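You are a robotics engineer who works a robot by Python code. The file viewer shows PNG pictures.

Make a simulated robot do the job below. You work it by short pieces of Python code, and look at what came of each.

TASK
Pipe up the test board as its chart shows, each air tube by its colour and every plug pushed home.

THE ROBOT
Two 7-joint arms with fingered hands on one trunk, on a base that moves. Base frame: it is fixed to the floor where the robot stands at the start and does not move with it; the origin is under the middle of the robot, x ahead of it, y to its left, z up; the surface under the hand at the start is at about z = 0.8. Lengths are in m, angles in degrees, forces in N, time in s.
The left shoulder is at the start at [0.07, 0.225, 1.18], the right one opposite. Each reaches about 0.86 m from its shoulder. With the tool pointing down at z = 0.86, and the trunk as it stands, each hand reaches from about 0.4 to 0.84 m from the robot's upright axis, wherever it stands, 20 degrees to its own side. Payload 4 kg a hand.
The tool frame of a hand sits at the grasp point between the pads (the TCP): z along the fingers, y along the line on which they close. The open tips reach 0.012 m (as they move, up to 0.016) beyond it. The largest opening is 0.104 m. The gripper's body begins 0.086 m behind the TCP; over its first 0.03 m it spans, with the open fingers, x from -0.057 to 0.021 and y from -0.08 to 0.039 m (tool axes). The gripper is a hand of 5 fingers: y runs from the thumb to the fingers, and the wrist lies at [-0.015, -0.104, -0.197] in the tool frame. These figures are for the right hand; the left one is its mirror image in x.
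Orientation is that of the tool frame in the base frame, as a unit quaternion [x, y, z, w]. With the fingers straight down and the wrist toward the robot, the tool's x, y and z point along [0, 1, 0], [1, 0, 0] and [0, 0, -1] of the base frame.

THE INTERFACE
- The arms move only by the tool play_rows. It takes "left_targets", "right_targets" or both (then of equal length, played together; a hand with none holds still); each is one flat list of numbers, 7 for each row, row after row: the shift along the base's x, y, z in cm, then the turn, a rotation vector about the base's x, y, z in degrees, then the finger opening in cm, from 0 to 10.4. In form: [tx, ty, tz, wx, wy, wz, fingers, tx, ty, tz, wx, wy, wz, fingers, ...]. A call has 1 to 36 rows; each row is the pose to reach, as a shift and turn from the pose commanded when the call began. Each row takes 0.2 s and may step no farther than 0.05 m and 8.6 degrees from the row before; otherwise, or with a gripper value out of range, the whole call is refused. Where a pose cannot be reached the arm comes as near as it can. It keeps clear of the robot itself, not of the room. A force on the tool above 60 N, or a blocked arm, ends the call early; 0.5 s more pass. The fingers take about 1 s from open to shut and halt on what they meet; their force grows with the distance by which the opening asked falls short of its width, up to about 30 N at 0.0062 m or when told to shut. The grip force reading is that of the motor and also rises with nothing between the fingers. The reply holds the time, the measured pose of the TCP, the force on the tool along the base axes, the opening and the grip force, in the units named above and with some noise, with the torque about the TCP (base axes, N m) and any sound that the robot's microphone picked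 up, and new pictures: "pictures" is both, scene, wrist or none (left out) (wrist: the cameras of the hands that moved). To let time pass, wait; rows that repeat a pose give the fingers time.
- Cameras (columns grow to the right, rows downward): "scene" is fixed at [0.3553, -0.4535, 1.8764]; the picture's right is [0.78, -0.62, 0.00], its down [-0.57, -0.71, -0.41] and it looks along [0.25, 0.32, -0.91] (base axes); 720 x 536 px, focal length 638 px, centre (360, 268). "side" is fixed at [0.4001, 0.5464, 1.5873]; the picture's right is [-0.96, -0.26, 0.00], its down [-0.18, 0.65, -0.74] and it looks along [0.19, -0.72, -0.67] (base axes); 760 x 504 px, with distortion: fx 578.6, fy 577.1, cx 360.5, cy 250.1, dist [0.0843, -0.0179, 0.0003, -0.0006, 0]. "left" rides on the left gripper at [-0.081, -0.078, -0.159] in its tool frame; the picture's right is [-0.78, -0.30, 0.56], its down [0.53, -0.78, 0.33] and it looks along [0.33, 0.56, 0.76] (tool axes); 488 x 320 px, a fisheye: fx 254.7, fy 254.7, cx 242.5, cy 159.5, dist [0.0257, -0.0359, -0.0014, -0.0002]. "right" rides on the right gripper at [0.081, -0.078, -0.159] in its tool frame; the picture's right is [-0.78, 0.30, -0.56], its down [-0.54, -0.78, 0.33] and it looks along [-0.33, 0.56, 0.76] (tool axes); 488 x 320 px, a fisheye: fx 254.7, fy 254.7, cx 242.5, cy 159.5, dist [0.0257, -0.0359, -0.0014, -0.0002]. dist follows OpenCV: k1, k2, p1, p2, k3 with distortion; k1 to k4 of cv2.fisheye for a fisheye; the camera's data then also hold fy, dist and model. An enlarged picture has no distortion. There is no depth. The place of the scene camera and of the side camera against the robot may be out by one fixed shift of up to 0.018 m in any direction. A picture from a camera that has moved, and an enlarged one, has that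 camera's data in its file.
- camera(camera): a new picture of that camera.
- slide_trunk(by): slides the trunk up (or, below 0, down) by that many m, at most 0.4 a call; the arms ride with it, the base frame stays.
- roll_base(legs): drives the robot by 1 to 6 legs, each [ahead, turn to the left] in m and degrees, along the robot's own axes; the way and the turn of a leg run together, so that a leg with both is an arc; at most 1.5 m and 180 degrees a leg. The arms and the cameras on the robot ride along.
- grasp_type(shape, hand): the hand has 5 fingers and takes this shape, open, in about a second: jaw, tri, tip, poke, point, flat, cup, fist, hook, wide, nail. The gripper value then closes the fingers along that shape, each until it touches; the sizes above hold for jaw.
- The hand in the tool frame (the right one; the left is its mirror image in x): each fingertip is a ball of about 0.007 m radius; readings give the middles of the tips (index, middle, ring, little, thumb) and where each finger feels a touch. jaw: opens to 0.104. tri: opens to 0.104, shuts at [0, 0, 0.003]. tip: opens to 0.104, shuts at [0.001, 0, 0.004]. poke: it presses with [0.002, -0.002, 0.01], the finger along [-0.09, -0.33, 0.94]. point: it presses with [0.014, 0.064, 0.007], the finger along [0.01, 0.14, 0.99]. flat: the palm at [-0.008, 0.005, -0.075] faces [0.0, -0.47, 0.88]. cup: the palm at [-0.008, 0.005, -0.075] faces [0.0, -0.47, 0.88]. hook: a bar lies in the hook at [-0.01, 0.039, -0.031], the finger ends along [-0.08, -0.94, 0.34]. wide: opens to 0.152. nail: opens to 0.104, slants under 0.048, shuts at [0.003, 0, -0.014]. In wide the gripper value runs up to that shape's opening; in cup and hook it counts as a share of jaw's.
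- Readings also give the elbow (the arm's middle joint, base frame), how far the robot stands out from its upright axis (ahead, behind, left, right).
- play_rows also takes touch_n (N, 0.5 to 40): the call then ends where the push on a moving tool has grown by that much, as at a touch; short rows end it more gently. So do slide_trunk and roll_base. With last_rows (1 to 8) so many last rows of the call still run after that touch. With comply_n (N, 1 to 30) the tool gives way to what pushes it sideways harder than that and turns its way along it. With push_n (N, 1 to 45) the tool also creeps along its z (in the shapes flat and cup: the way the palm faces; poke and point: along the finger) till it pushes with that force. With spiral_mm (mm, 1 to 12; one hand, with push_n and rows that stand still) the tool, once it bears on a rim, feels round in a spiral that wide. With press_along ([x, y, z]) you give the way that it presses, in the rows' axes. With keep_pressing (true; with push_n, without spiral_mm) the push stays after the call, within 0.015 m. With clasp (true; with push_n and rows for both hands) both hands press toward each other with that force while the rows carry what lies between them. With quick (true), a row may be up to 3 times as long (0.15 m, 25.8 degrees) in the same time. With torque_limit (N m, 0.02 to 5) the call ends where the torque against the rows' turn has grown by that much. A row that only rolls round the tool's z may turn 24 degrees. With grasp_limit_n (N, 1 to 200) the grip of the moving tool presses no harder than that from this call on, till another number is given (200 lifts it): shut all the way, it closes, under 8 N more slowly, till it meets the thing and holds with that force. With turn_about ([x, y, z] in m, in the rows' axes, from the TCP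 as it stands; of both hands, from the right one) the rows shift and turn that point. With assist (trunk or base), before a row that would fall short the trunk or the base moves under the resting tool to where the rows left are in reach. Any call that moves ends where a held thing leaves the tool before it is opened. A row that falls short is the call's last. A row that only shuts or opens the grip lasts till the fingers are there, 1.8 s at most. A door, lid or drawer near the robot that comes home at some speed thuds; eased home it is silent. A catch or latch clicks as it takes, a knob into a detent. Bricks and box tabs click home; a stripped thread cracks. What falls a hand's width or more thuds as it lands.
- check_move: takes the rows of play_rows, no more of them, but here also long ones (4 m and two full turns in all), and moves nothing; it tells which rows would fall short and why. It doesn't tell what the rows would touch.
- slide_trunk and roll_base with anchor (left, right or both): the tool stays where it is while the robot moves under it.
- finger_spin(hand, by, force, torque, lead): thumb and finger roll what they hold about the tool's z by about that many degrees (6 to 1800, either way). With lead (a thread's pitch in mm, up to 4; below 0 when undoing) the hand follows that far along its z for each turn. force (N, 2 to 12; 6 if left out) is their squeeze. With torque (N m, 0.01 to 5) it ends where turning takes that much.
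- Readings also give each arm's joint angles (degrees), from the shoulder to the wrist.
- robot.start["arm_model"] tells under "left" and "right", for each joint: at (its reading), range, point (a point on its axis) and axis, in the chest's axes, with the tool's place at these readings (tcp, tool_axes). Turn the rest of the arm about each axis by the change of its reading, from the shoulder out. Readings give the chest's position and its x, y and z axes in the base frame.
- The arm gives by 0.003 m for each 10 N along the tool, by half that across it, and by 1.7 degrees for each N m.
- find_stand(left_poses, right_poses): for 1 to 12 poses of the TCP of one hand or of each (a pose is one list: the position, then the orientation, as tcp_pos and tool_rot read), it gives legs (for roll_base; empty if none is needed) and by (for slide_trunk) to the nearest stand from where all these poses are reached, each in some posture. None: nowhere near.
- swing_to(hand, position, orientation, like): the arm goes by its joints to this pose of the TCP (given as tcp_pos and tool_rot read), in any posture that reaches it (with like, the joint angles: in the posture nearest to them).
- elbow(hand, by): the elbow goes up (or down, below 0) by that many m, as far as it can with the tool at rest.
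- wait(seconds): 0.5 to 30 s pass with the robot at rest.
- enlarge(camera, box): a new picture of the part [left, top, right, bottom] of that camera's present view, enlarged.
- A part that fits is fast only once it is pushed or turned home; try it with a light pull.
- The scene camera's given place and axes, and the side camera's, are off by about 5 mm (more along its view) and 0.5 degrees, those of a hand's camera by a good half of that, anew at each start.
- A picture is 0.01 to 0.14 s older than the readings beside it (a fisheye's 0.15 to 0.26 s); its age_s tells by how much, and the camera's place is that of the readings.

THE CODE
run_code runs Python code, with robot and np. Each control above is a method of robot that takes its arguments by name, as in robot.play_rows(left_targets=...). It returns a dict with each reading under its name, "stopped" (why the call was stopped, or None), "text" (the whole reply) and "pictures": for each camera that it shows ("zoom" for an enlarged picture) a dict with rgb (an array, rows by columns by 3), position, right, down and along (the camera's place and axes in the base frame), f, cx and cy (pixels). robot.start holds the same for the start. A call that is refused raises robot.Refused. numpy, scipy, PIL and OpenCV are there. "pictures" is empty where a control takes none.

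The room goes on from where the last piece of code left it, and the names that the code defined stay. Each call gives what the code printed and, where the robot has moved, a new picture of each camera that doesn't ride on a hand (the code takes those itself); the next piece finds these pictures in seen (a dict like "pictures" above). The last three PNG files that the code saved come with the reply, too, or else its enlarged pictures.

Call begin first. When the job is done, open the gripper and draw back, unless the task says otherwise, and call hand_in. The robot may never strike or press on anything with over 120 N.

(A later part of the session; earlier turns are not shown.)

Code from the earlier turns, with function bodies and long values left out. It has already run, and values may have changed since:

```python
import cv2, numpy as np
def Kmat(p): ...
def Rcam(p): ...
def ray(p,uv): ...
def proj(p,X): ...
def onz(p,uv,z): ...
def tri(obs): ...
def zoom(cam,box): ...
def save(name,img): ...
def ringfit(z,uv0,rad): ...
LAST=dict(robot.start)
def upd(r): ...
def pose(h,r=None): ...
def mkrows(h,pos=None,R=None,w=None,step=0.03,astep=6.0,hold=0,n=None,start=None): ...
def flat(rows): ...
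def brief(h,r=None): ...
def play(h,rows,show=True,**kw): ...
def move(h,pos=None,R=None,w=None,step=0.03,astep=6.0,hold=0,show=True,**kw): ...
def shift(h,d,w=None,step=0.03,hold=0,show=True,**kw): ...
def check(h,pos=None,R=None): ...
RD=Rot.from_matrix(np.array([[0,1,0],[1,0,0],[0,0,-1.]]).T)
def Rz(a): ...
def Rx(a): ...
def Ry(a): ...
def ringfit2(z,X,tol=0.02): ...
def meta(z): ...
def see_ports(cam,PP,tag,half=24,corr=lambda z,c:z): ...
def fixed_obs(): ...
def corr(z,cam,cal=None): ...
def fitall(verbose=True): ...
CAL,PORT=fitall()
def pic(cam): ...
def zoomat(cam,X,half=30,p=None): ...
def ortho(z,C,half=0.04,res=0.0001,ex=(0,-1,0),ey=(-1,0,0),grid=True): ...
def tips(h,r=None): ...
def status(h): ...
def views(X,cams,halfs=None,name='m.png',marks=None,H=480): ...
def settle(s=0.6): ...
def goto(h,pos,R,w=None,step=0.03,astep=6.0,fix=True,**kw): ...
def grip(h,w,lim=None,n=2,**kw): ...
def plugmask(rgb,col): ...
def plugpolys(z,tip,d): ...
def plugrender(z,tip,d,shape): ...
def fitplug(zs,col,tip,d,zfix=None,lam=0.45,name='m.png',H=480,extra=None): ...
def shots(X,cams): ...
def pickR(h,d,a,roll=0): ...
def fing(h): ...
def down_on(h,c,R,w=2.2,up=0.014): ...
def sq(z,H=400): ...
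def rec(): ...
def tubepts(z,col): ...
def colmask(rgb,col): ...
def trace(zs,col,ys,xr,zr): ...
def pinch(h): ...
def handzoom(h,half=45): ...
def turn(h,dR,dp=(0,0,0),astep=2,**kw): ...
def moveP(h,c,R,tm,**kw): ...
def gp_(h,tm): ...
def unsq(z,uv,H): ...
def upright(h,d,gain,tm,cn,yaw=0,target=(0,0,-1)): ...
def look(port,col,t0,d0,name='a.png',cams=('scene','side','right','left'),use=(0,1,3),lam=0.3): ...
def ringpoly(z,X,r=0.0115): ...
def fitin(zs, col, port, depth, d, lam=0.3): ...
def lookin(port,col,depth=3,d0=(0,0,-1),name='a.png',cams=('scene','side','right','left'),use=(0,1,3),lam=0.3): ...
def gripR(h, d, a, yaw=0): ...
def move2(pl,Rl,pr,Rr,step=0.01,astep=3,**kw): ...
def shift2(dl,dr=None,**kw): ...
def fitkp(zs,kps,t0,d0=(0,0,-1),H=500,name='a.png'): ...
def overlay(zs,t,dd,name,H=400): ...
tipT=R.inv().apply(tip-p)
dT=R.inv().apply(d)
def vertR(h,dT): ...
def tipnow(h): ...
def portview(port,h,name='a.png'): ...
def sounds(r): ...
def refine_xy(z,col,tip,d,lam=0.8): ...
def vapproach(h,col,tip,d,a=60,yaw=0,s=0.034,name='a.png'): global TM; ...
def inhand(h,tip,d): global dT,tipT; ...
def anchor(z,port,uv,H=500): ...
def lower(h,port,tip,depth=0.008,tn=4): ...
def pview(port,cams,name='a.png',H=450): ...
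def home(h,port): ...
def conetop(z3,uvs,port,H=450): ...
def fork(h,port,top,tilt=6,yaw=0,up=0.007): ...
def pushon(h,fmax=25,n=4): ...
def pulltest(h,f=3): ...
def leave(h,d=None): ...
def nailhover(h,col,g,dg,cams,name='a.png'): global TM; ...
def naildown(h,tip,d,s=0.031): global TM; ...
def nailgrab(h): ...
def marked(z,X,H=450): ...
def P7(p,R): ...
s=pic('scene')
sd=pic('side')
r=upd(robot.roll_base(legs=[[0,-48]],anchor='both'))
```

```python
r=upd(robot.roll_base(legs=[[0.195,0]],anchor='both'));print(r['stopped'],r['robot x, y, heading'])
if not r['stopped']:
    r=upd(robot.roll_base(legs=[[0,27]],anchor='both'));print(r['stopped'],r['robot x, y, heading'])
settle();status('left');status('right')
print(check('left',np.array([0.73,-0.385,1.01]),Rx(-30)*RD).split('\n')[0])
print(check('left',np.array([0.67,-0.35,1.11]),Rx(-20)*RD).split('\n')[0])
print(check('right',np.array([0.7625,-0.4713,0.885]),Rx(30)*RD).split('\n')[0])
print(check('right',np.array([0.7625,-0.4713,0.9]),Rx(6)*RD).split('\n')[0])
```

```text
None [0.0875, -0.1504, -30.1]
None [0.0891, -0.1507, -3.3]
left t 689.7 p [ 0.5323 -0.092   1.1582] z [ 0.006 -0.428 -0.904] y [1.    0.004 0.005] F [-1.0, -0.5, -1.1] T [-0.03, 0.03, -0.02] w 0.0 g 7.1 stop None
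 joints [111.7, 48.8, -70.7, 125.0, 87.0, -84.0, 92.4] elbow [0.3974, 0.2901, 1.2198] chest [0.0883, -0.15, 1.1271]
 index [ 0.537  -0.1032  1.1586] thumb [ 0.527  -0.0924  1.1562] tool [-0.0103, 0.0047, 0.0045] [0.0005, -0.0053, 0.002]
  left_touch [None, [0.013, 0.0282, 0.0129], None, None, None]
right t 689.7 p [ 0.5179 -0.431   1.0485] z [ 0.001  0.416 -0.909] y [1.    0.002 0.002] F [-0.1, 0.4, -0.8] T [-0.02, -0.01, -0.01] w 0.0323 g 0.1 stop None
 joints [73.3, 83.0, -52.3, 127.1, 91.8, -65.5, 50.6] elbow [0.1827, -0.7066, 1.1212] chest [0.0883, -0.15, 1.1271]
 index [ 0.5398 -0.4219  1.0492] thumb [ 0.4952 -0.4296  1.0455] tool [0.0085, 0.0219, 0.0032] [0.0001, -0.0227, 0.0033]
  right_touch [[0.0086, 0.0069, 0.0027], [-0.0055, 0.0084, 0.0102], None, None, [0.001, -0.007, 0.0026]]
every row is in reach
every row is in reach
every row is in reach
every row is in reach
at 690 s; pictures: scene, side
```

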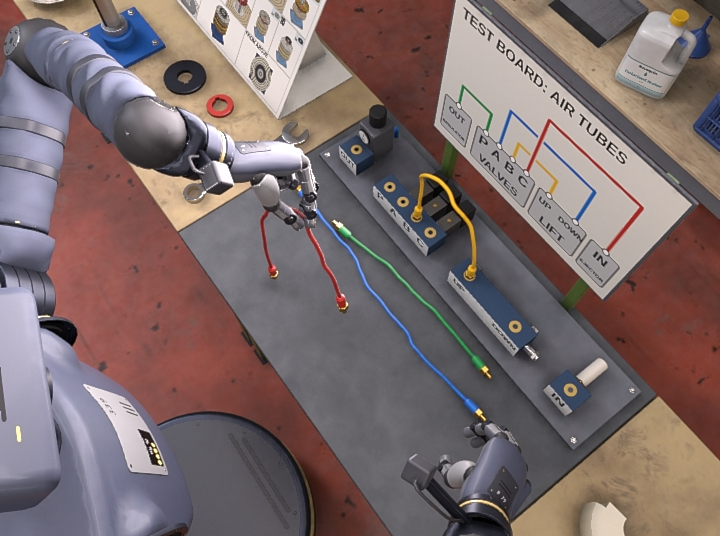

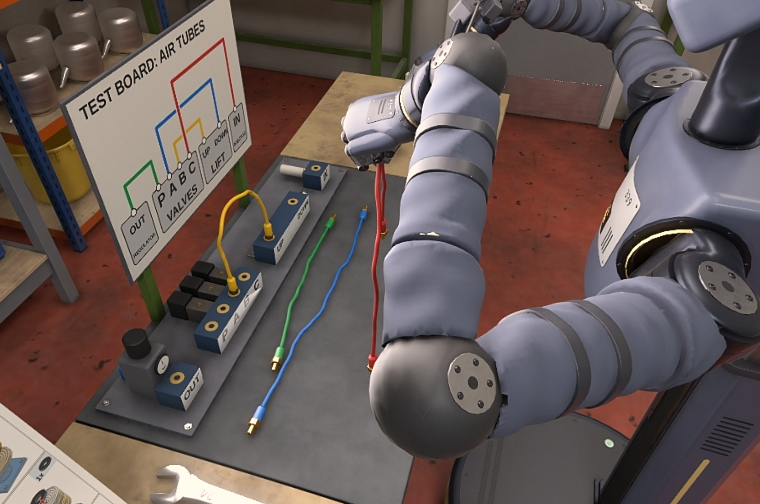

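```python
goto('right',[0.64,-0.55,0.96],Rx(30)*RD,step=0.02,fix=False)
goto('left',[0.56,-0.25,1.18],Rx(-20)*RD,step=0.008,astep=2,fix=False)
goto('left',[0.64,-0.34,1.13],Rx(-20)*RD,step=0.006,astep=2,fix=False)
settle(3)
g=np.array([0.635,-0.42,0.97])
zs=[zoomat('scene',g,60),zoomat('side',g,50),zoomat('right',g,90)]
save('a.png',np.hstack([marked(z,g) for z in zs]))
```

```text
right t 695.2 p [ 0.6401 -0.5486  0.9586] z [-0.004  0.496 -0.868] y [ 1.     0.002 -0.004] F [0.3, 0.2, 0.1] T [0.03, 0.02, 0.03] w 0.0323 g 0.1 stop None
left t 700.3 p [ 0.5583 -0.2507  1.181 ] z [ 0.001 -0.343 -0.94 ] y [ 1.     0.004 -0.001] F [-1.1, 0.5, -0.6] T [-0.02, 0.0, -0.01] w 0.0 g 6.9 stop None
left t 705.7 p [ 0.6396 -0.3403  1.1286] z [-0.004 -0.343 -0.94 ] y [ 1.    -0.005 -0.002] F [-0.3, -0.4, 0.0] T [0.03, -0.01, -0.01] w 0.0 g 6.8 stop None
at 709 s; pictures: scene, side, a.png
```

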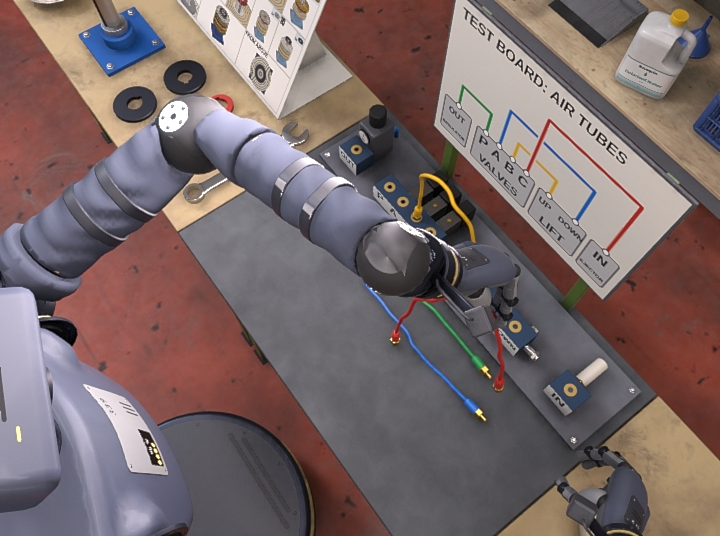

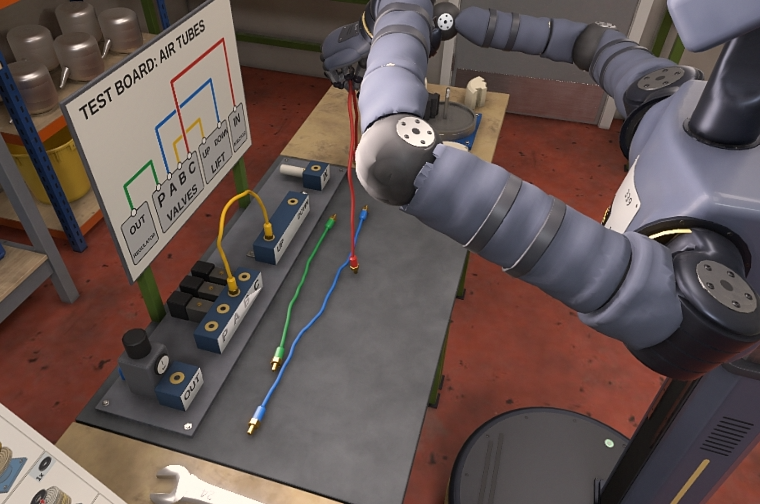

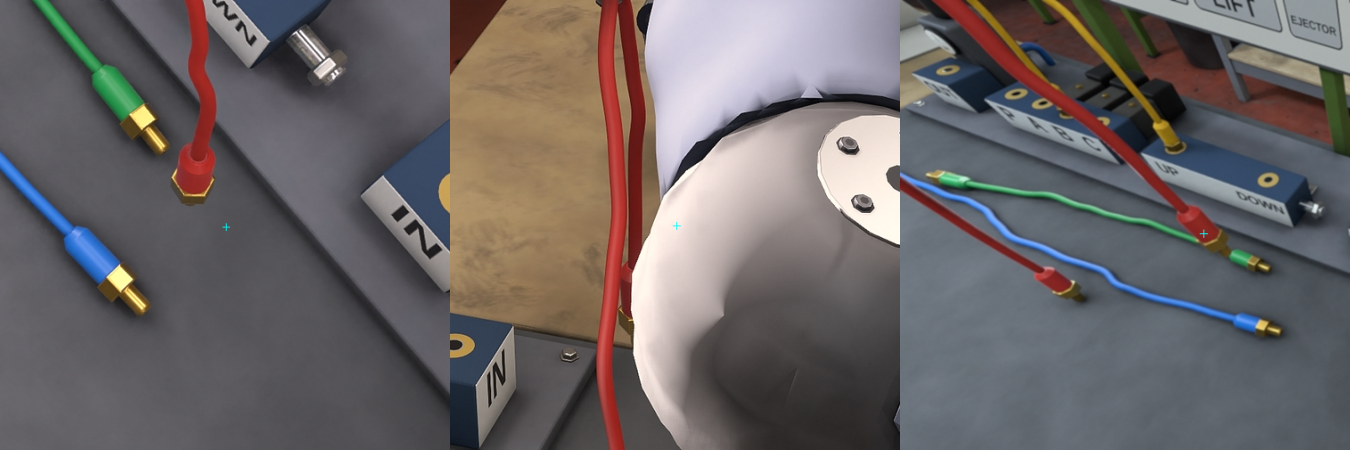

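```python
X,e=tri([(zs[0],unsq(zs[0],(195,168),450)),(zs[2],unsq(zs[2],(302,226),450))]);print(X,e)
zs=shots(X,['scene','right'])
tip,d=fitplug(zs,'red',X+[0,-0.005,-0.028],[0,-0.2,-1],lam=0.8)
if np.linalg.norm(tip-d*0.03-X)<0.006 and d[2]<-0.85 and max(e)<3:
    t3=vapproach('right','red',tip,d,a=60,yaw=0);print(t3)
```

```text
[ 0.6499 -0.395   0.9455] [0.2, 0.2]
plug tip [ 0.649  -0.4011  0.9174] dir [-0.011 -0.207 -0.978] score 531
every row is in reach
right t 711.3 p [ 0.6517 -0.4324  0.9637] z [-0.008  0.313 -0.95 ] y [ 1.    -0.001 -0.009] F [1.4, -1.1, -1.1] T [0.03, 0.01, 0.01] w 0.0323 g 0.1 stop None
right t 714.6 p [ 0.649  -0.4024  0.9561] z [-0.005  0.316 -0.949] y [ 1.    -0.005 -0.006] F [-0.3, -0.4, -0.1] T [-0.04, 0.03, 0.0] w 0.0323 g 0.0 stop None
  hand-camera shift mm [0.1 0.5]
  hand-camera shift mm [ 1.4 -1.1]
  left over mm [ 0.   0.2 -1.4]
[ 0.6505 -0.4016  0.9174]
at 719 s; pictures: scene, side, m.png, a.png
```

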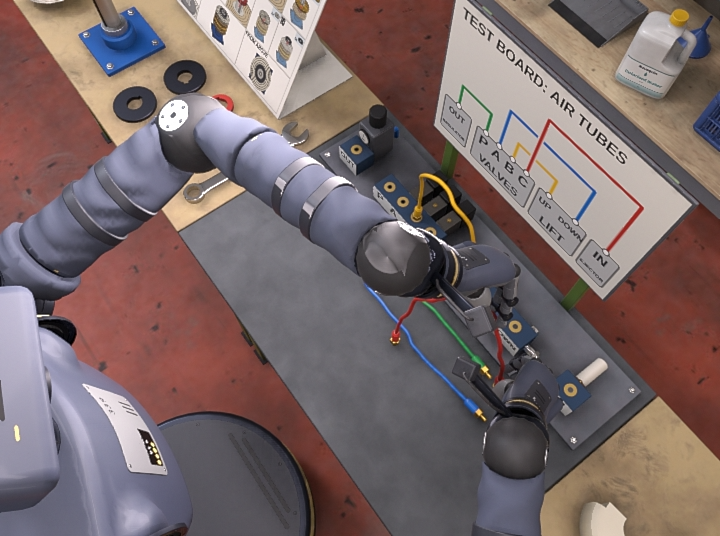

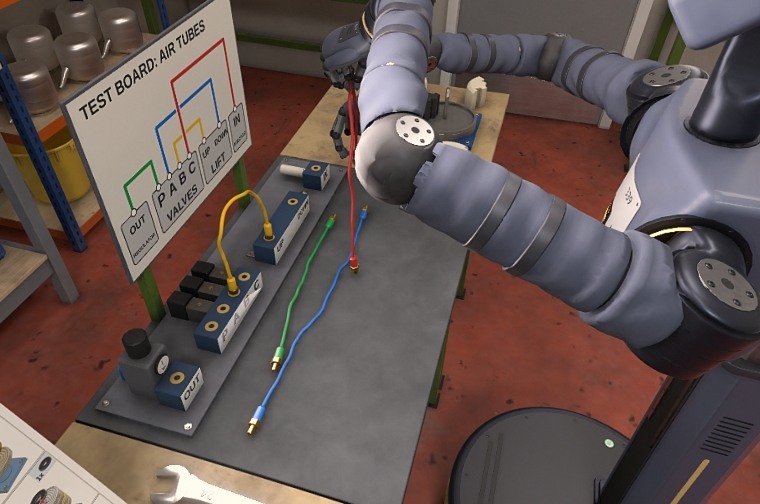

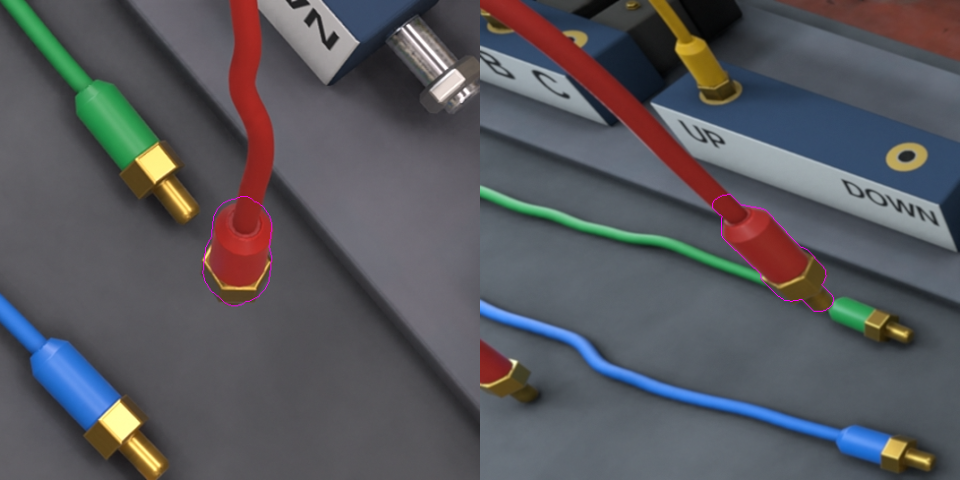

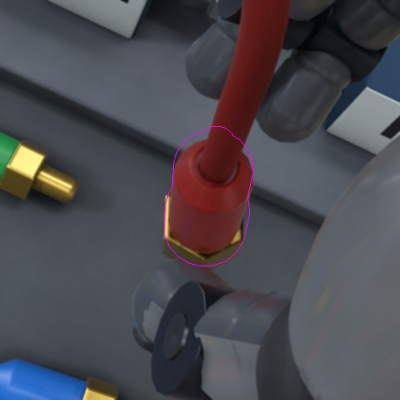

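```python
grip('right',0,7,n=3,show=False);grip('right',0,12,n=2,show=False);settle();fing('right')
def held(h): return LAST[h+'_width']>0.006
r=move('left',np.array([0.63,-0.305,1.085]),Rx(-20)*RD,step=0.006);settle();fing('right')
if held('right'):
    r=move2(np.array([0.685,-0.385,1.025]),Rx(-20)*RD,np.array([0.745,-0.470,0.925]),Rx(30)*RD,step=0.006,astep=1.5);settle(1);fing('right')
c=pinch('right')+[0,0,-0.012]
zs=[zoomat('scene',c,22),zoomat('side',c,20),zoomat('left',c,22)]
save('a.png',np.hstack([sq(z,500) for z in zs]))
```

```text
w 0.0073 g 10.6 tips [0.0089, 0.0083, 0.0039] [-0.0074, 0.007, 0.0049] [0.0015, -0.0147, 0.003] touch [[0.0061, 0.0057, 0.002], [-0.0064, 0.0037, 0.0047], None, None, [0.0003, -0.0099, 0.0035]]
left t 724.7 p [ 0.6288 -0.3049  1.0854] z [-0.002 -0.344 -0.939] y [ 1.    -0.004 -0.001] F [-0.3, 0.0, 1.2] T [-0.01, 0.02, 0.02] w 0.0 g 6.9 stop None
  w 0.0072 g 11.7 tips [0.009, 0.0106, 0.0046] [-0.0099, 0.0066, 0.0041] [0.001, -0.0144, 0.0034] touch [[0.0045, 0.0069, 0.0032], [-0.0047, 0.0049, 0.0073], None, None, [-0.0001, -0.0087, 0.0031]]
left t 730.0 p [ 0.6879 -0.3844  1.0267] z [ 0.001 -0.34  -0.94 ] y [ 1.     0.004 -0.001] F [-0.2, -0.2, 1.1] T [-0.06, 0.02, 0.0] w 0.0 g 6.5 stop None
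right t 730.0 p [ 0.7419 -0.4702  0.926 ] z [-0.007  0.495 -0.869] y [ 1.     0.008 -0.004] F [0.3, -0.2, -1.0] T [-0.01, 0.0, 0.0] w 0.0084 g 11.8 stop None
  w 0.0069 g 11.9 tips [0.0079, 0.0092, 0.0039] [-0.0081, 0.0067, 0.004] [-0.0004, -0.0148, 0.0032] touch [[0.0047, 0.0058, 0.0028], [-0.0038, 0.0051, 0.007], None, None, [-0.0009, -0.0097, 0.0026]]
at 731 s; pictures: scene, side, a.png
```

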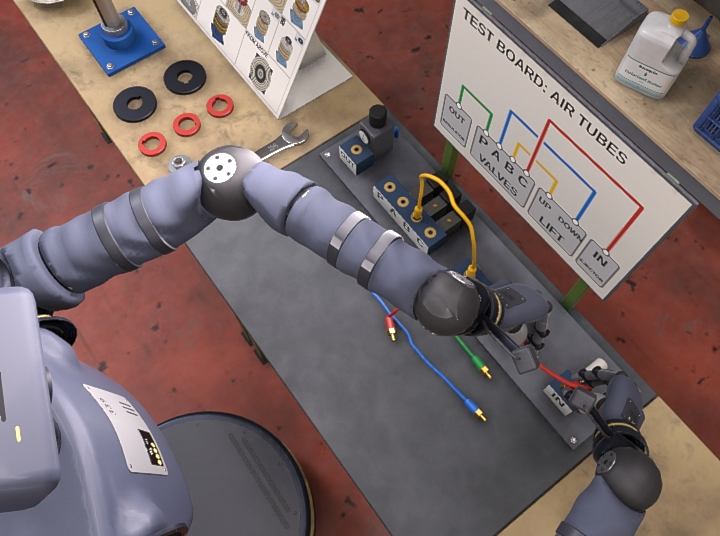

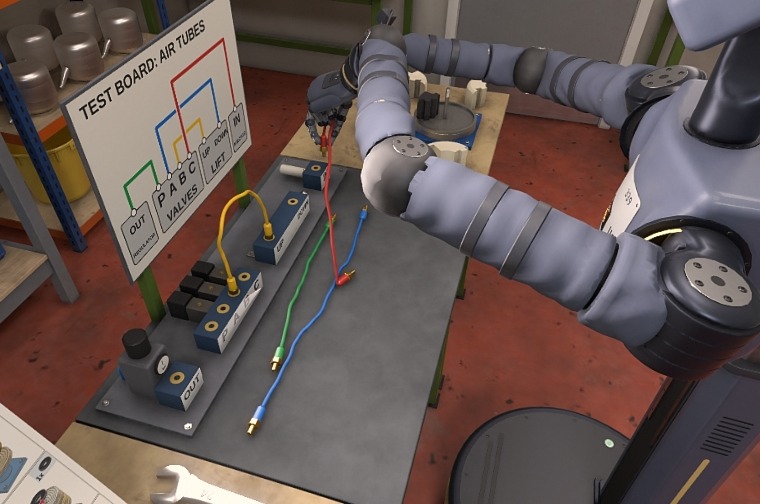

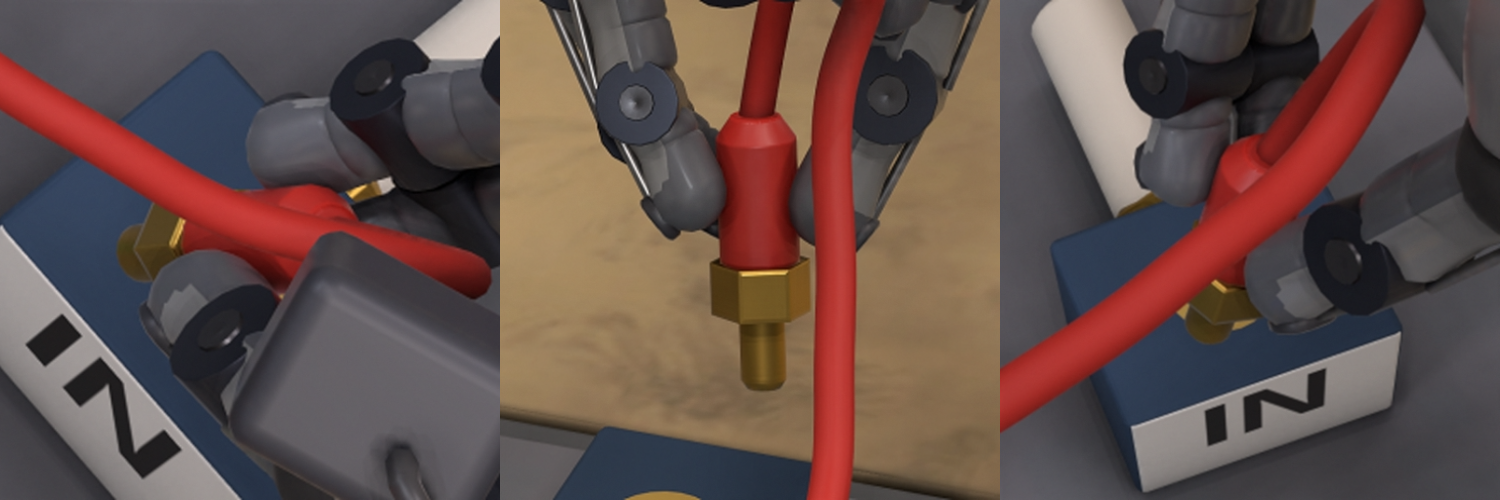

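```python
tip,d=fitkp(zs,[(0,0,(137,253)),(0,47,(335,222)),(1,0,(263,381)),(1,47,(259,117)),(2,0,(208,322)),(2,47,(268,152))],c)
inhand('right',tip,d);RI=vertR('right',dT);print(RI.apply([0,0,1]),RI.apply([0,1,0]))
```

```text
tip [ 0.738  -0.4591  0.8921] dir [-0.083  0.279 -0.957] res [ 1.1  0.   0.   1.  -0.7 -0.4 -1.6 -1.1 -0.2  1.9 -0.3  1.4]
in tool [-0.0069 -0.0036  0.035 ] [-0.231 -0.077  0.97 ]
[ 0.0704  0.2329 -0.97  ] [0.9969 0.0187 0.0769]
at 731 s; pictures: a.png
```

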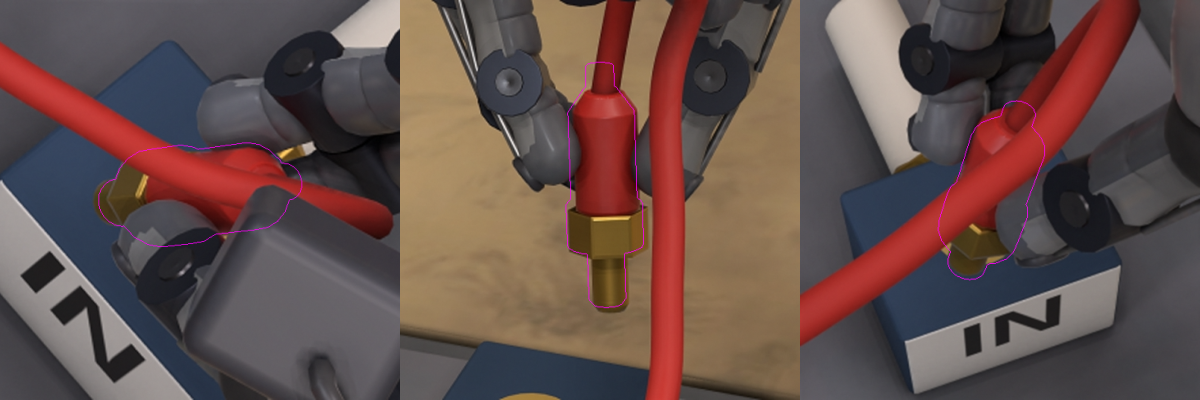

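```python
r=move2(np.array([0.69,-0.36,1.005]),Rx(-25)*RD,PORT['IN']+[0,0,0.028]-RI.apply(tipT),RI,step=0.005,astep=1.5);settle();fing('right')
goto('right',PORT['IN']+[0,0,0.009]-RI.apply(tipT),RI,step=0.004);fing('right')
c=PORT['IN']+[0,0,0.022]
zs=[zoomat('scene',c,22),zoomat('side',c,20),zoomat('left',c,26)]
save('a.png',np.hstack([sq(z,500) for z in zs]))
```

```text
left t 733.8 p [ 0.6882 -0.3601  1.003 ] z [ 0.001 -0.425 -0.905] y [ 1.     0.004 -0.001] F [0.1, 0.1, 0.1] T [-0.04, 0.0, -0.01] w 0.0 g 7.2 stop None
right t 733.8 p [ 0.7652 -0.4724  0.9132] z [ 0.074  0.238 -0.968] y [0.997 0.017 0.08 ] F [-0.1, -0.1, -0.2] T [-0.03, 0.0, 0.02] w 0.0065 g 11.7 stop None
  w 0.0064 g 12.4 tips [0.0095, 0.0086, 0.0043] [-0.0081, 0.0067, 0.004] [0.0011, -0.015, 0.0031] touch [[0.0047, 0.0051, 0.0027], [-0.0043, 0.0048, 0.0072], None, None, [0.0004, -0.0099, 0.0031]]
right t 737.6 p [ 0.7638 -0.4728  0.8944] z [ 0.068  0.233 -0.97 ] y [0.997 0.02  0.075] F [-0.2, -0.1, 0.9] T [0.0, -0.01, 0.03] w 0.0066 g 12.2 stop None
  w 0.0066 g 12.2 tips [0.0095, 0.0086, 0.0043] [-0.0083, 0.0071, 0.003] [0.0009, -0.0148, 0.003] touch [[0.0051, 0.0056, 0.0034], [-0.0044, 0.0042, 0.0063], None, None, [-0.0006, -0.0104, 0.0032]]
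at 738 s; pictures: scene, side, a.png
```

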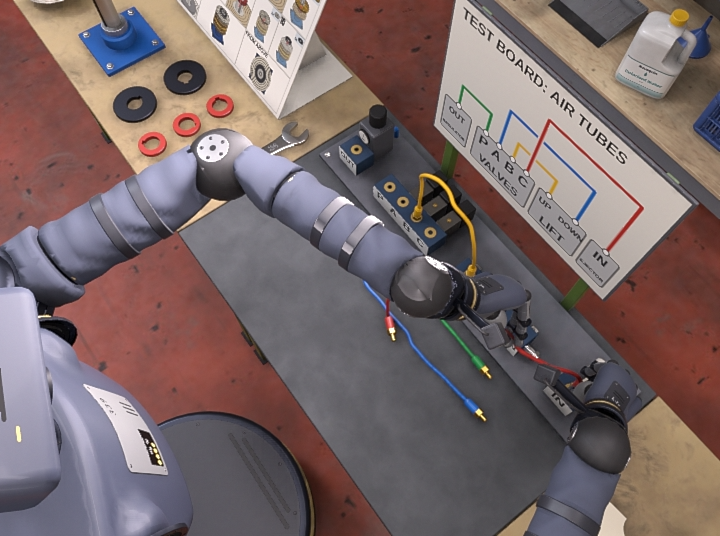

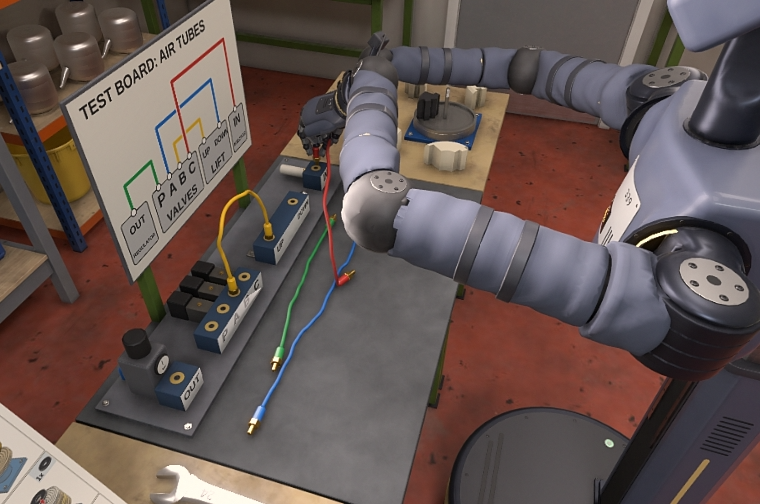

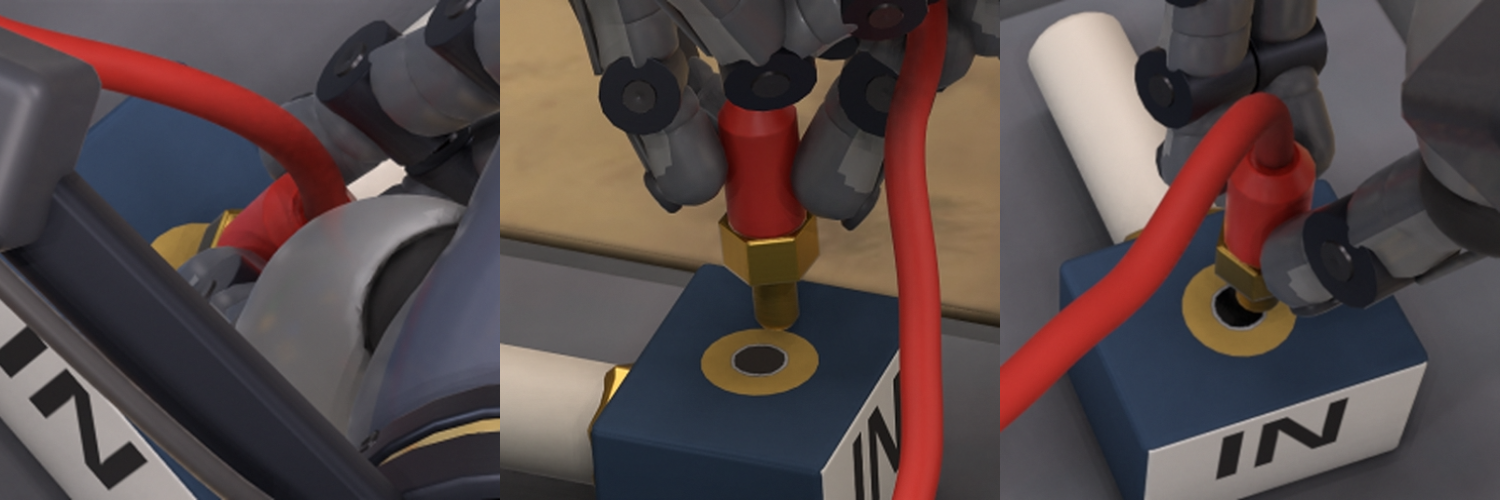

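```python
za=[zs[0],anchor(zs[1],'IN',(259,360)),anchor(zs[2],'IN',(239,307))]
tip,d=fitkp(za,[(1,0,(277,316)),(1,47,(257,103)),(2,0,(256,293)),(2,47,(277,155)),(1,22,(267,222))],c)
print((tip-PORT['IN'])*1000)
inhand('right',tip,d)
z4=[zoomat('left',PORT['IN']+[0,0,0.01],14),zoomat('right',PORT['IN']+[0,0,0.015],35)]
save('b.png',np.hstack([sq(z,500) for z in z4]))
```

```text
anchor mm [ 0.  -0.1]
  anchor mm [ 0. -1.]
tip [ 0.7601 -0.4736  0.8568] dir [-0.01  -0.027 -1.   ] res [-0.5  0.9 -0.2 -0.7  0.7  0.3 -0.2  0.7 -0.2 -0.7]
[-2.4421 -2.2865  7.3419]
in tool [-0.0093 -0.0065  0.036 ] [-0.257 -0.085  0.963]
at 740 s; pictures: a.png, b.png
```

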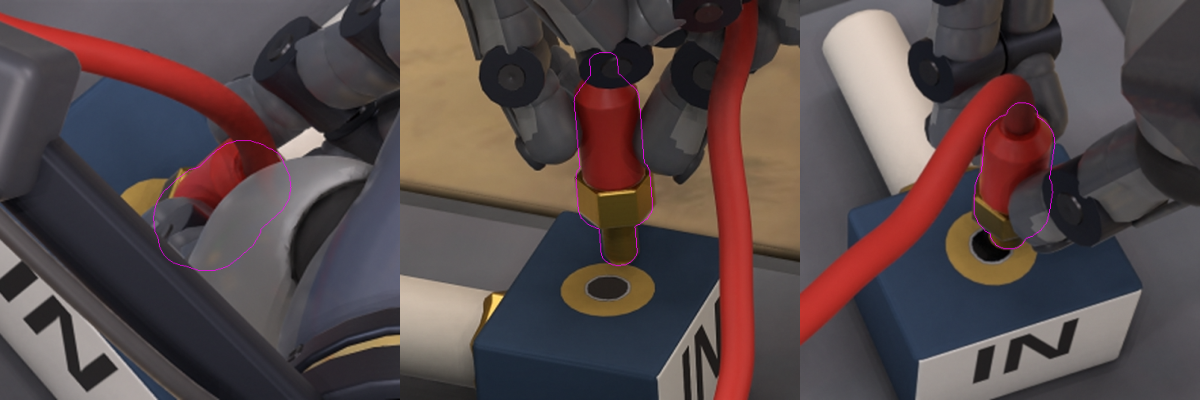

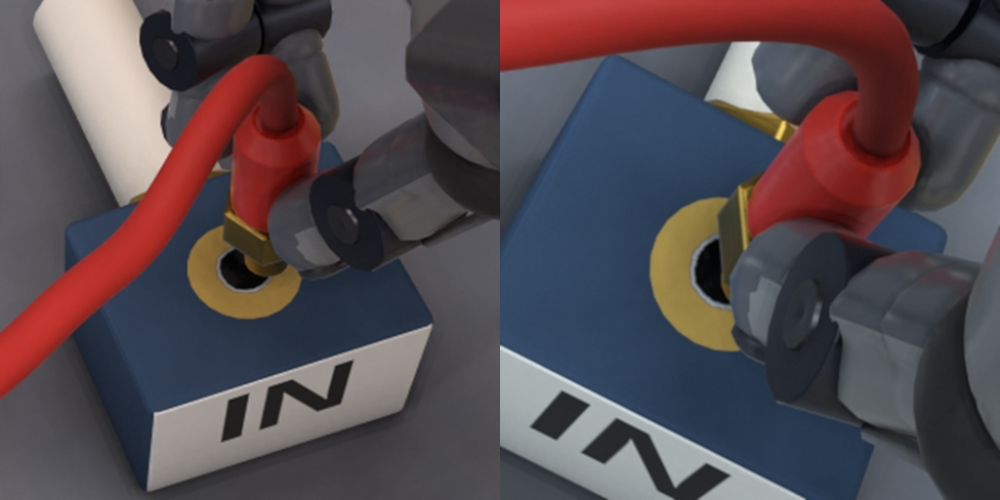

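```python
r=lower('right','IN',tip,depth=0.007,tn=4)
z3=pview('IN',['side','left','right'])
```

```text
right t 744.7 p [ 0.7642 -0.4701  0.8826] z [ 0.07   0.231 -0.97 ] y [0.997 0.02  0.076] F [-1.2, -0.3, 3.4] T [-0.03, 0.02, 0.0] w 0.0071 g 12.0 stop None
  w 0.0071 g 12.0 tips [0.0095, 0.0086, 0.0043] [-0.0083, 0.0046, 0.0033] [0.0021, -0.0135, 0.0022] touch [[0.0081, 0.0055, 0.0011], [-0.0061, 0.0025, 0.0078], None, None, [0.0007, -0.0097, 0.0028]]
tip-port [-2.  -0.  -4.7] [-1.66, 0.21, 3.07] []
at 745 s; pictures: scene, side, a.png
```

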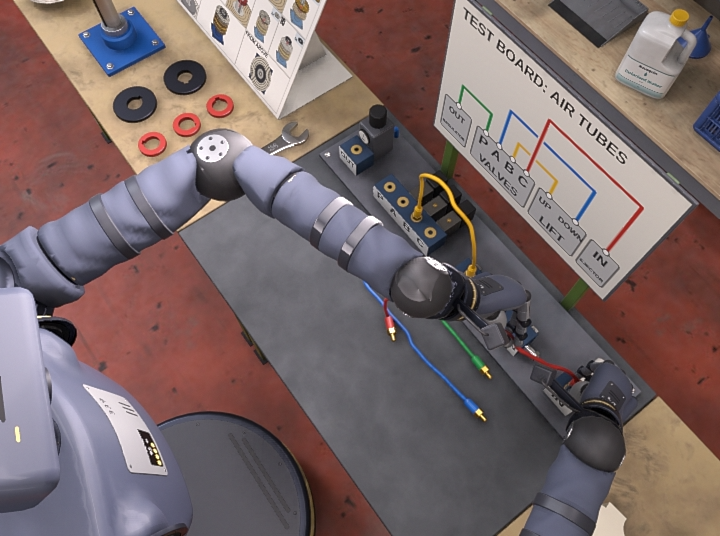

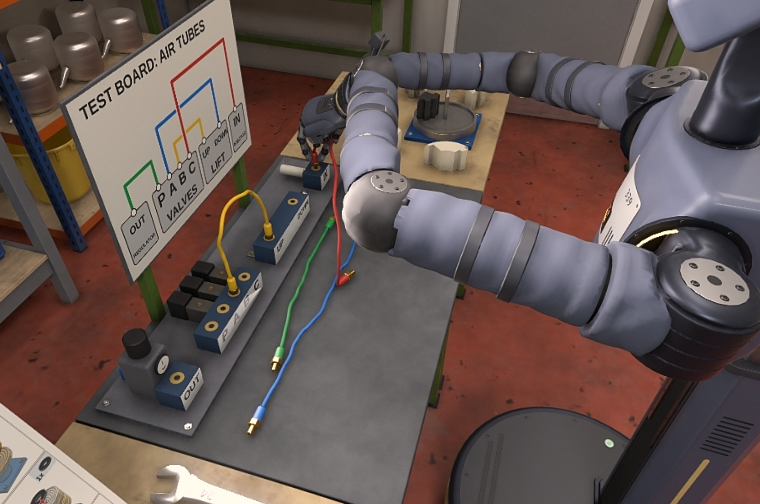

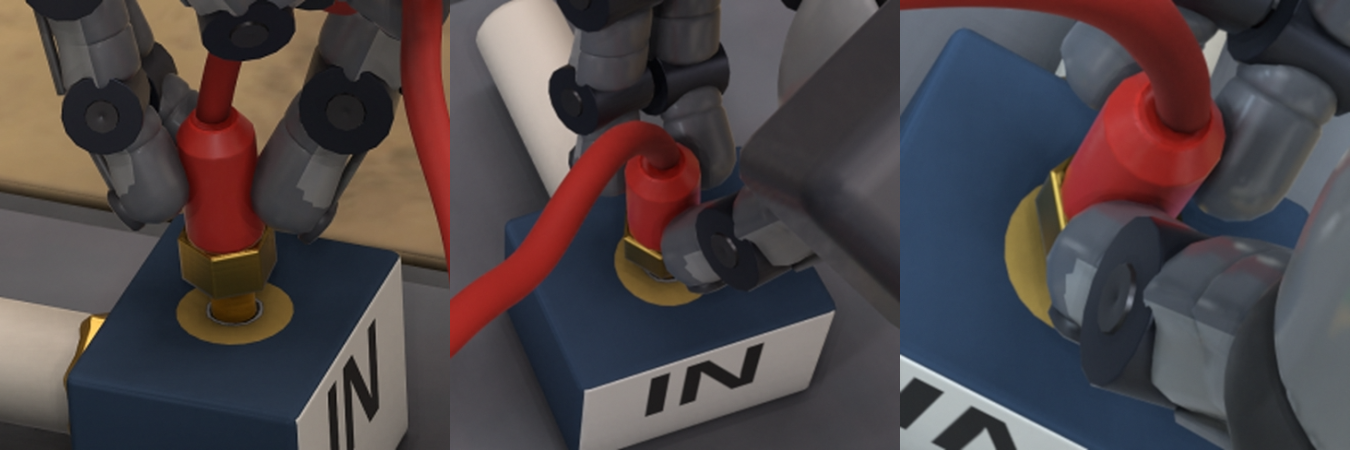

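```python
v=conetop(z3,[(0,(215,120)),(1,(214,157)),(2,(280,118))],'IN')
r=shift('right',[0,0,-0.006],step=0.001,touch_n=5);settle();fing('right');print(LAST['right_mean force'],sounds(r))
z3=pview('IN',['side','left','right'])
```

```text
cone top mm [ 0.9  3.9 43.4] depth 3.4 lean [0.02  0.09  0.996] [1.1, 1.0, 0.8]
right t 747.3 p [ 0.7664 -0.4702  0.8812] z [ 0.065  0.232 -0.97 ] y [0.997 0.02  0.072] F [-1.5, -0.2, 2.4] T [-0.01, 0.05, 0.0] w 0.0068 g 11.9 stop stopped in row 7 (right hand): the force on the tool changed by as much as was asked; the commanded pose now lies on the row's line, as far along as the tool got
  w 0.0068 g 12.4 tips [0.0096, 0.0098, 0.0045] [-0.0088, 0.004, 0.0028] [0.0021, -0.0135, 0.0022] touch [[0.0078, 0.0068, 0.0012], [-0.0045, 0.002, 0.0073], None, None, [0.0, -0.0093, 0.0033]]
[-2.33, 0.32, 2.88] []
at 748 s; pictures: scene, side, a.png
```

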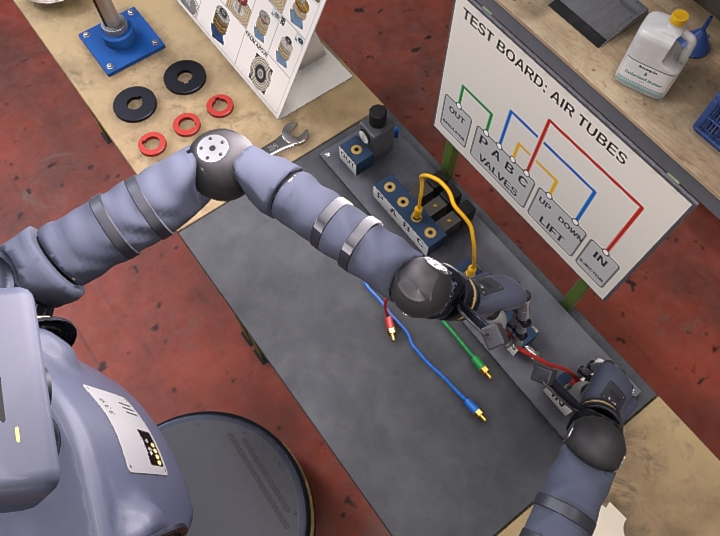

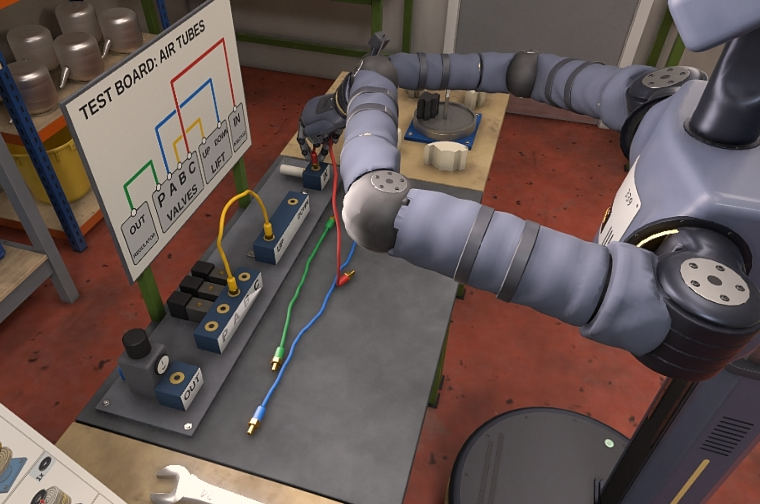

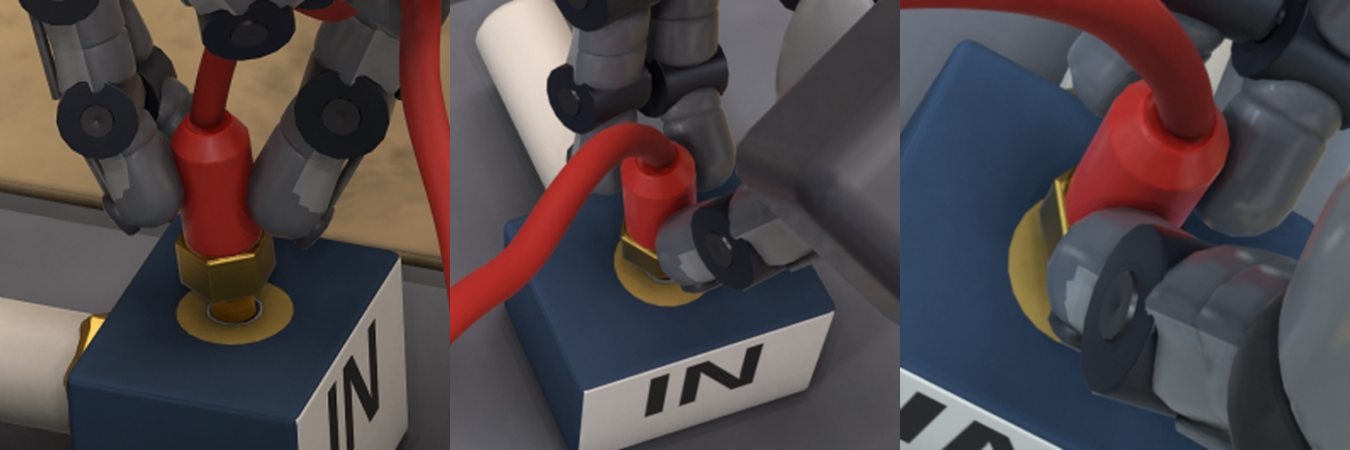

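```python
v=conetop(z3,[(0,(210,122)),(1,(211,155)),(2,(282,122))],'IN')
shift('right',[-0.002,-0.003,0],step=0.001,show=False);settle();print(pose('right')[0],LAST['right_mean force'])
r=shift('right',[0,0,-0.006],step=0.001,touch_n=6);settle();fing('right');print(LAST['right_mean force'],sounds(r))
z3=pview('IN',['side','left','right'])
```

```text
cone top mm [ 1.7  3.6 42.5] depth 4.3 lean [0.041 0.085 0.996] [0.9, 1.1, 0.4]
[ 0.7643 -0.4719  0.8817] [-1.58, 0.62, 2.29]
right t 751.1 p [ 0.7631 -0.4739  0.8807] z [ 0.075  0.231 -0.97 ] y [0.997 0.017 0.082] F [-1.6, -0.4, 6.1] T [-0.04, -0.02, 0.02] w 0.0059 g 12.5 stop None
  w 0.0059 g 12.0 tips [0.0088, 0.0092, 0.0044] [-0.0085, 0.0047, 0.0028] [0.0008, -0.0118, 0.0029] touch [[0.0095, 0.0068, 0.0033], [-0.005, 0.0009, 0.0101], None, None, [0.0016, -0.007, 0.0029]]
[-0.61, 0.22, 7.48] []
at 752 s; pictures: scene, side, a.png
```

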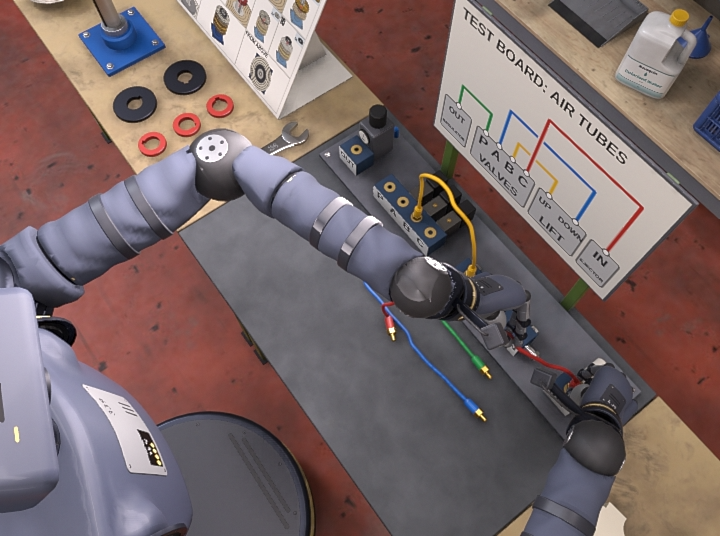

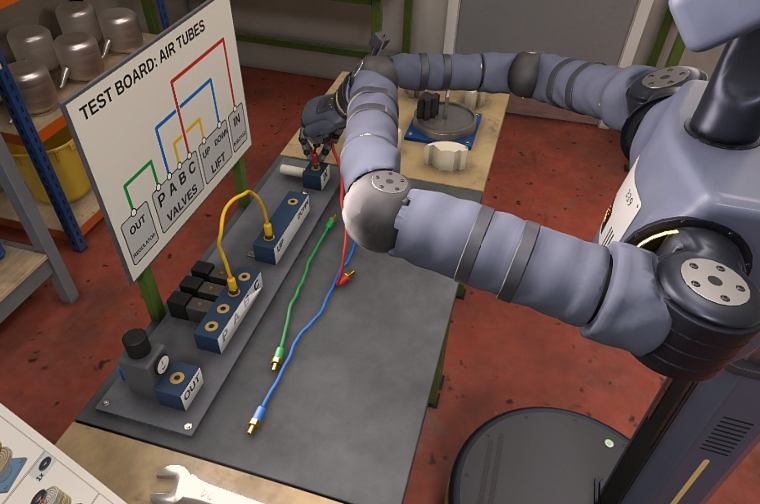

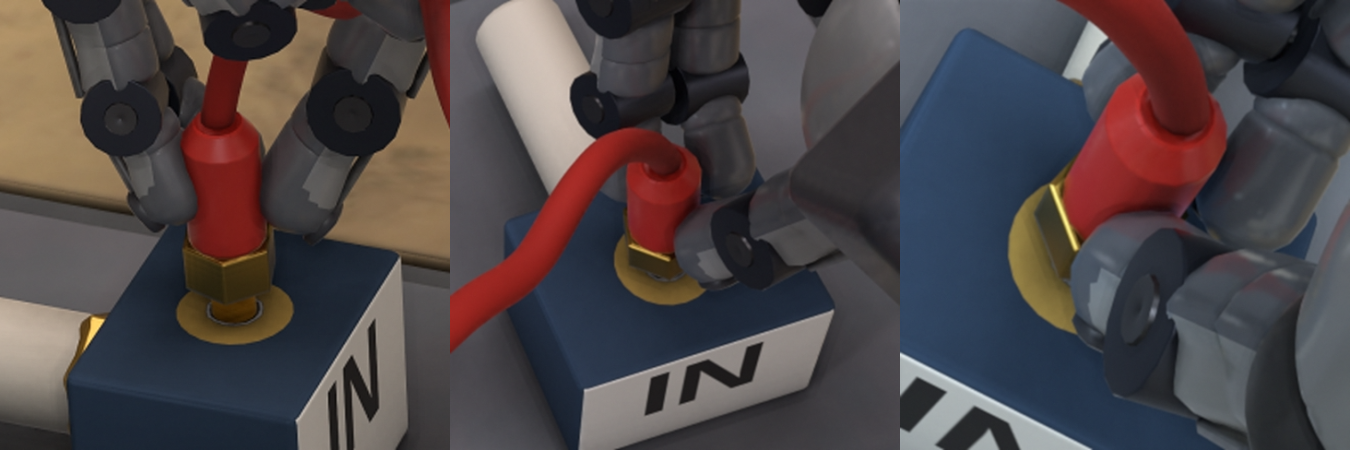

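```python
v=conetop(z3,[(0,(220,123)),(1,(214,157)),(2,(278,118))],'IN')
shift('right',[0,0.001,0.001],step=0.001,show=False);settle();print(pose('right')[0],LAST['right_mean force'])
goto('left',np.array([0.73,-0.39,1.04]),Rx(-30)*RD,step=0.004,astep=1.5,fix=False,touch_n=5);fing('right');print(LAST['right_mean force'])
z3=pview('IN',['side','left','right'])
```

```text
cone top mm [ 0.4  3.8 43.1] depth 3.7 lean [0.008 0.088 0.996] [1.5, 1.3, 0.6]
[ 0.7637 -0.473   0.8792] [-1.13, -0.15, 6.71]
left t 757.1 p [ 0.7288 -0.391   1.04  ] z [-0.    -0.497 -0.868] y [ 1.    -0.001  0.   ] F [0.3, -0.2, 0.0] T [-0.02, 0.0, 0.02] w 0.0 g 7.0 stop None
  w 0.0075 g 12.1 tips [0.0072, 0.0096, 0.0035] [-0.0085, 0.0047, 0.0028] [0.0002, -0.0116, 0.0017] touch [[0.0082, 0.007, 0.0022], [-0.0048, 0.0008, 0.0085], None, None, [0.0011, -0.0066, 0.0029]]
[0.42, -2.28, 4.42]
at 757 s; pictures: scene, side, a.png
```

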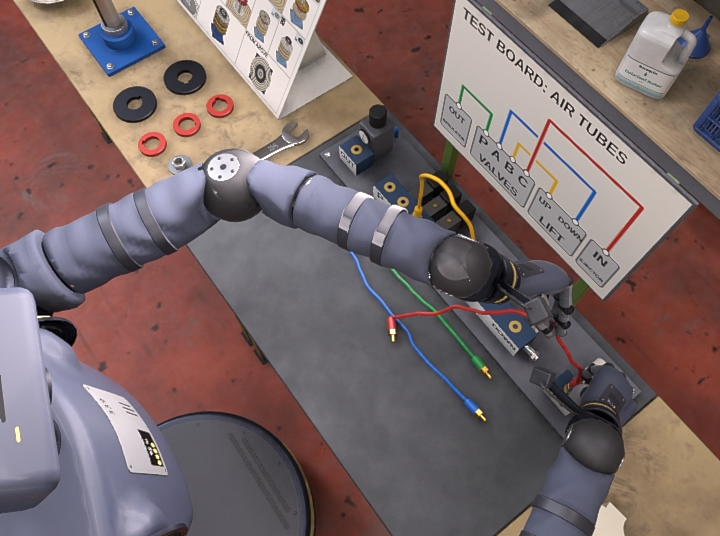

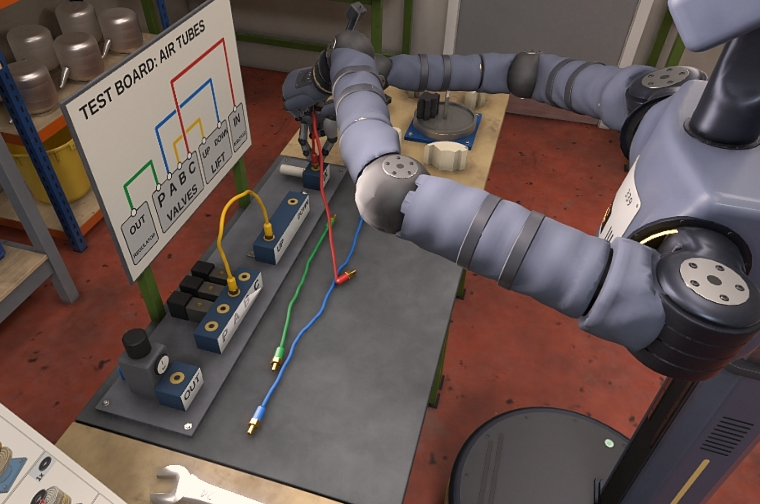

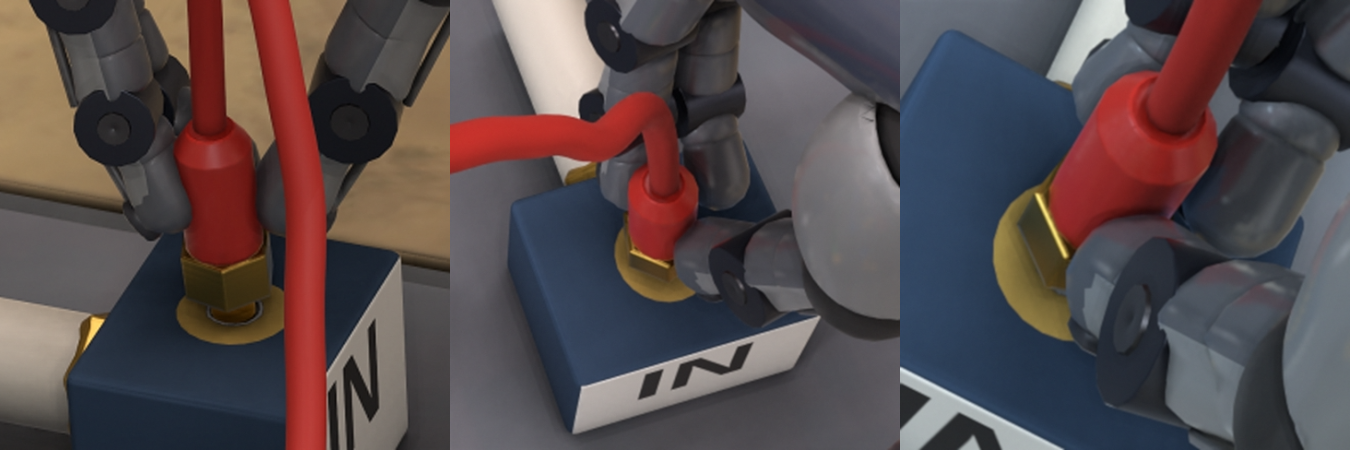

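```python
grip('right',2.4,200,n=3,show=False);settle();print(LAST['right_mean force']);fing('right')
z3=pview('IN',['side','left','right'])
```

```text
[-0.21, -0.2, -0.12]
  w 0.0243 g 0.1 tips [0.0085, 0.019, 0.0036] [-0.0089, 0.0194, 0.0039] [-0.0001, -0.0202, 0.0026] touch [[0.0082, 0.007, 0.0022], [-0.0048, 0.0008, 0.0085], None, None, [0.0011, -0.0066, 0.0029]]
at 760 s; pictures: scene, side, a.png
```

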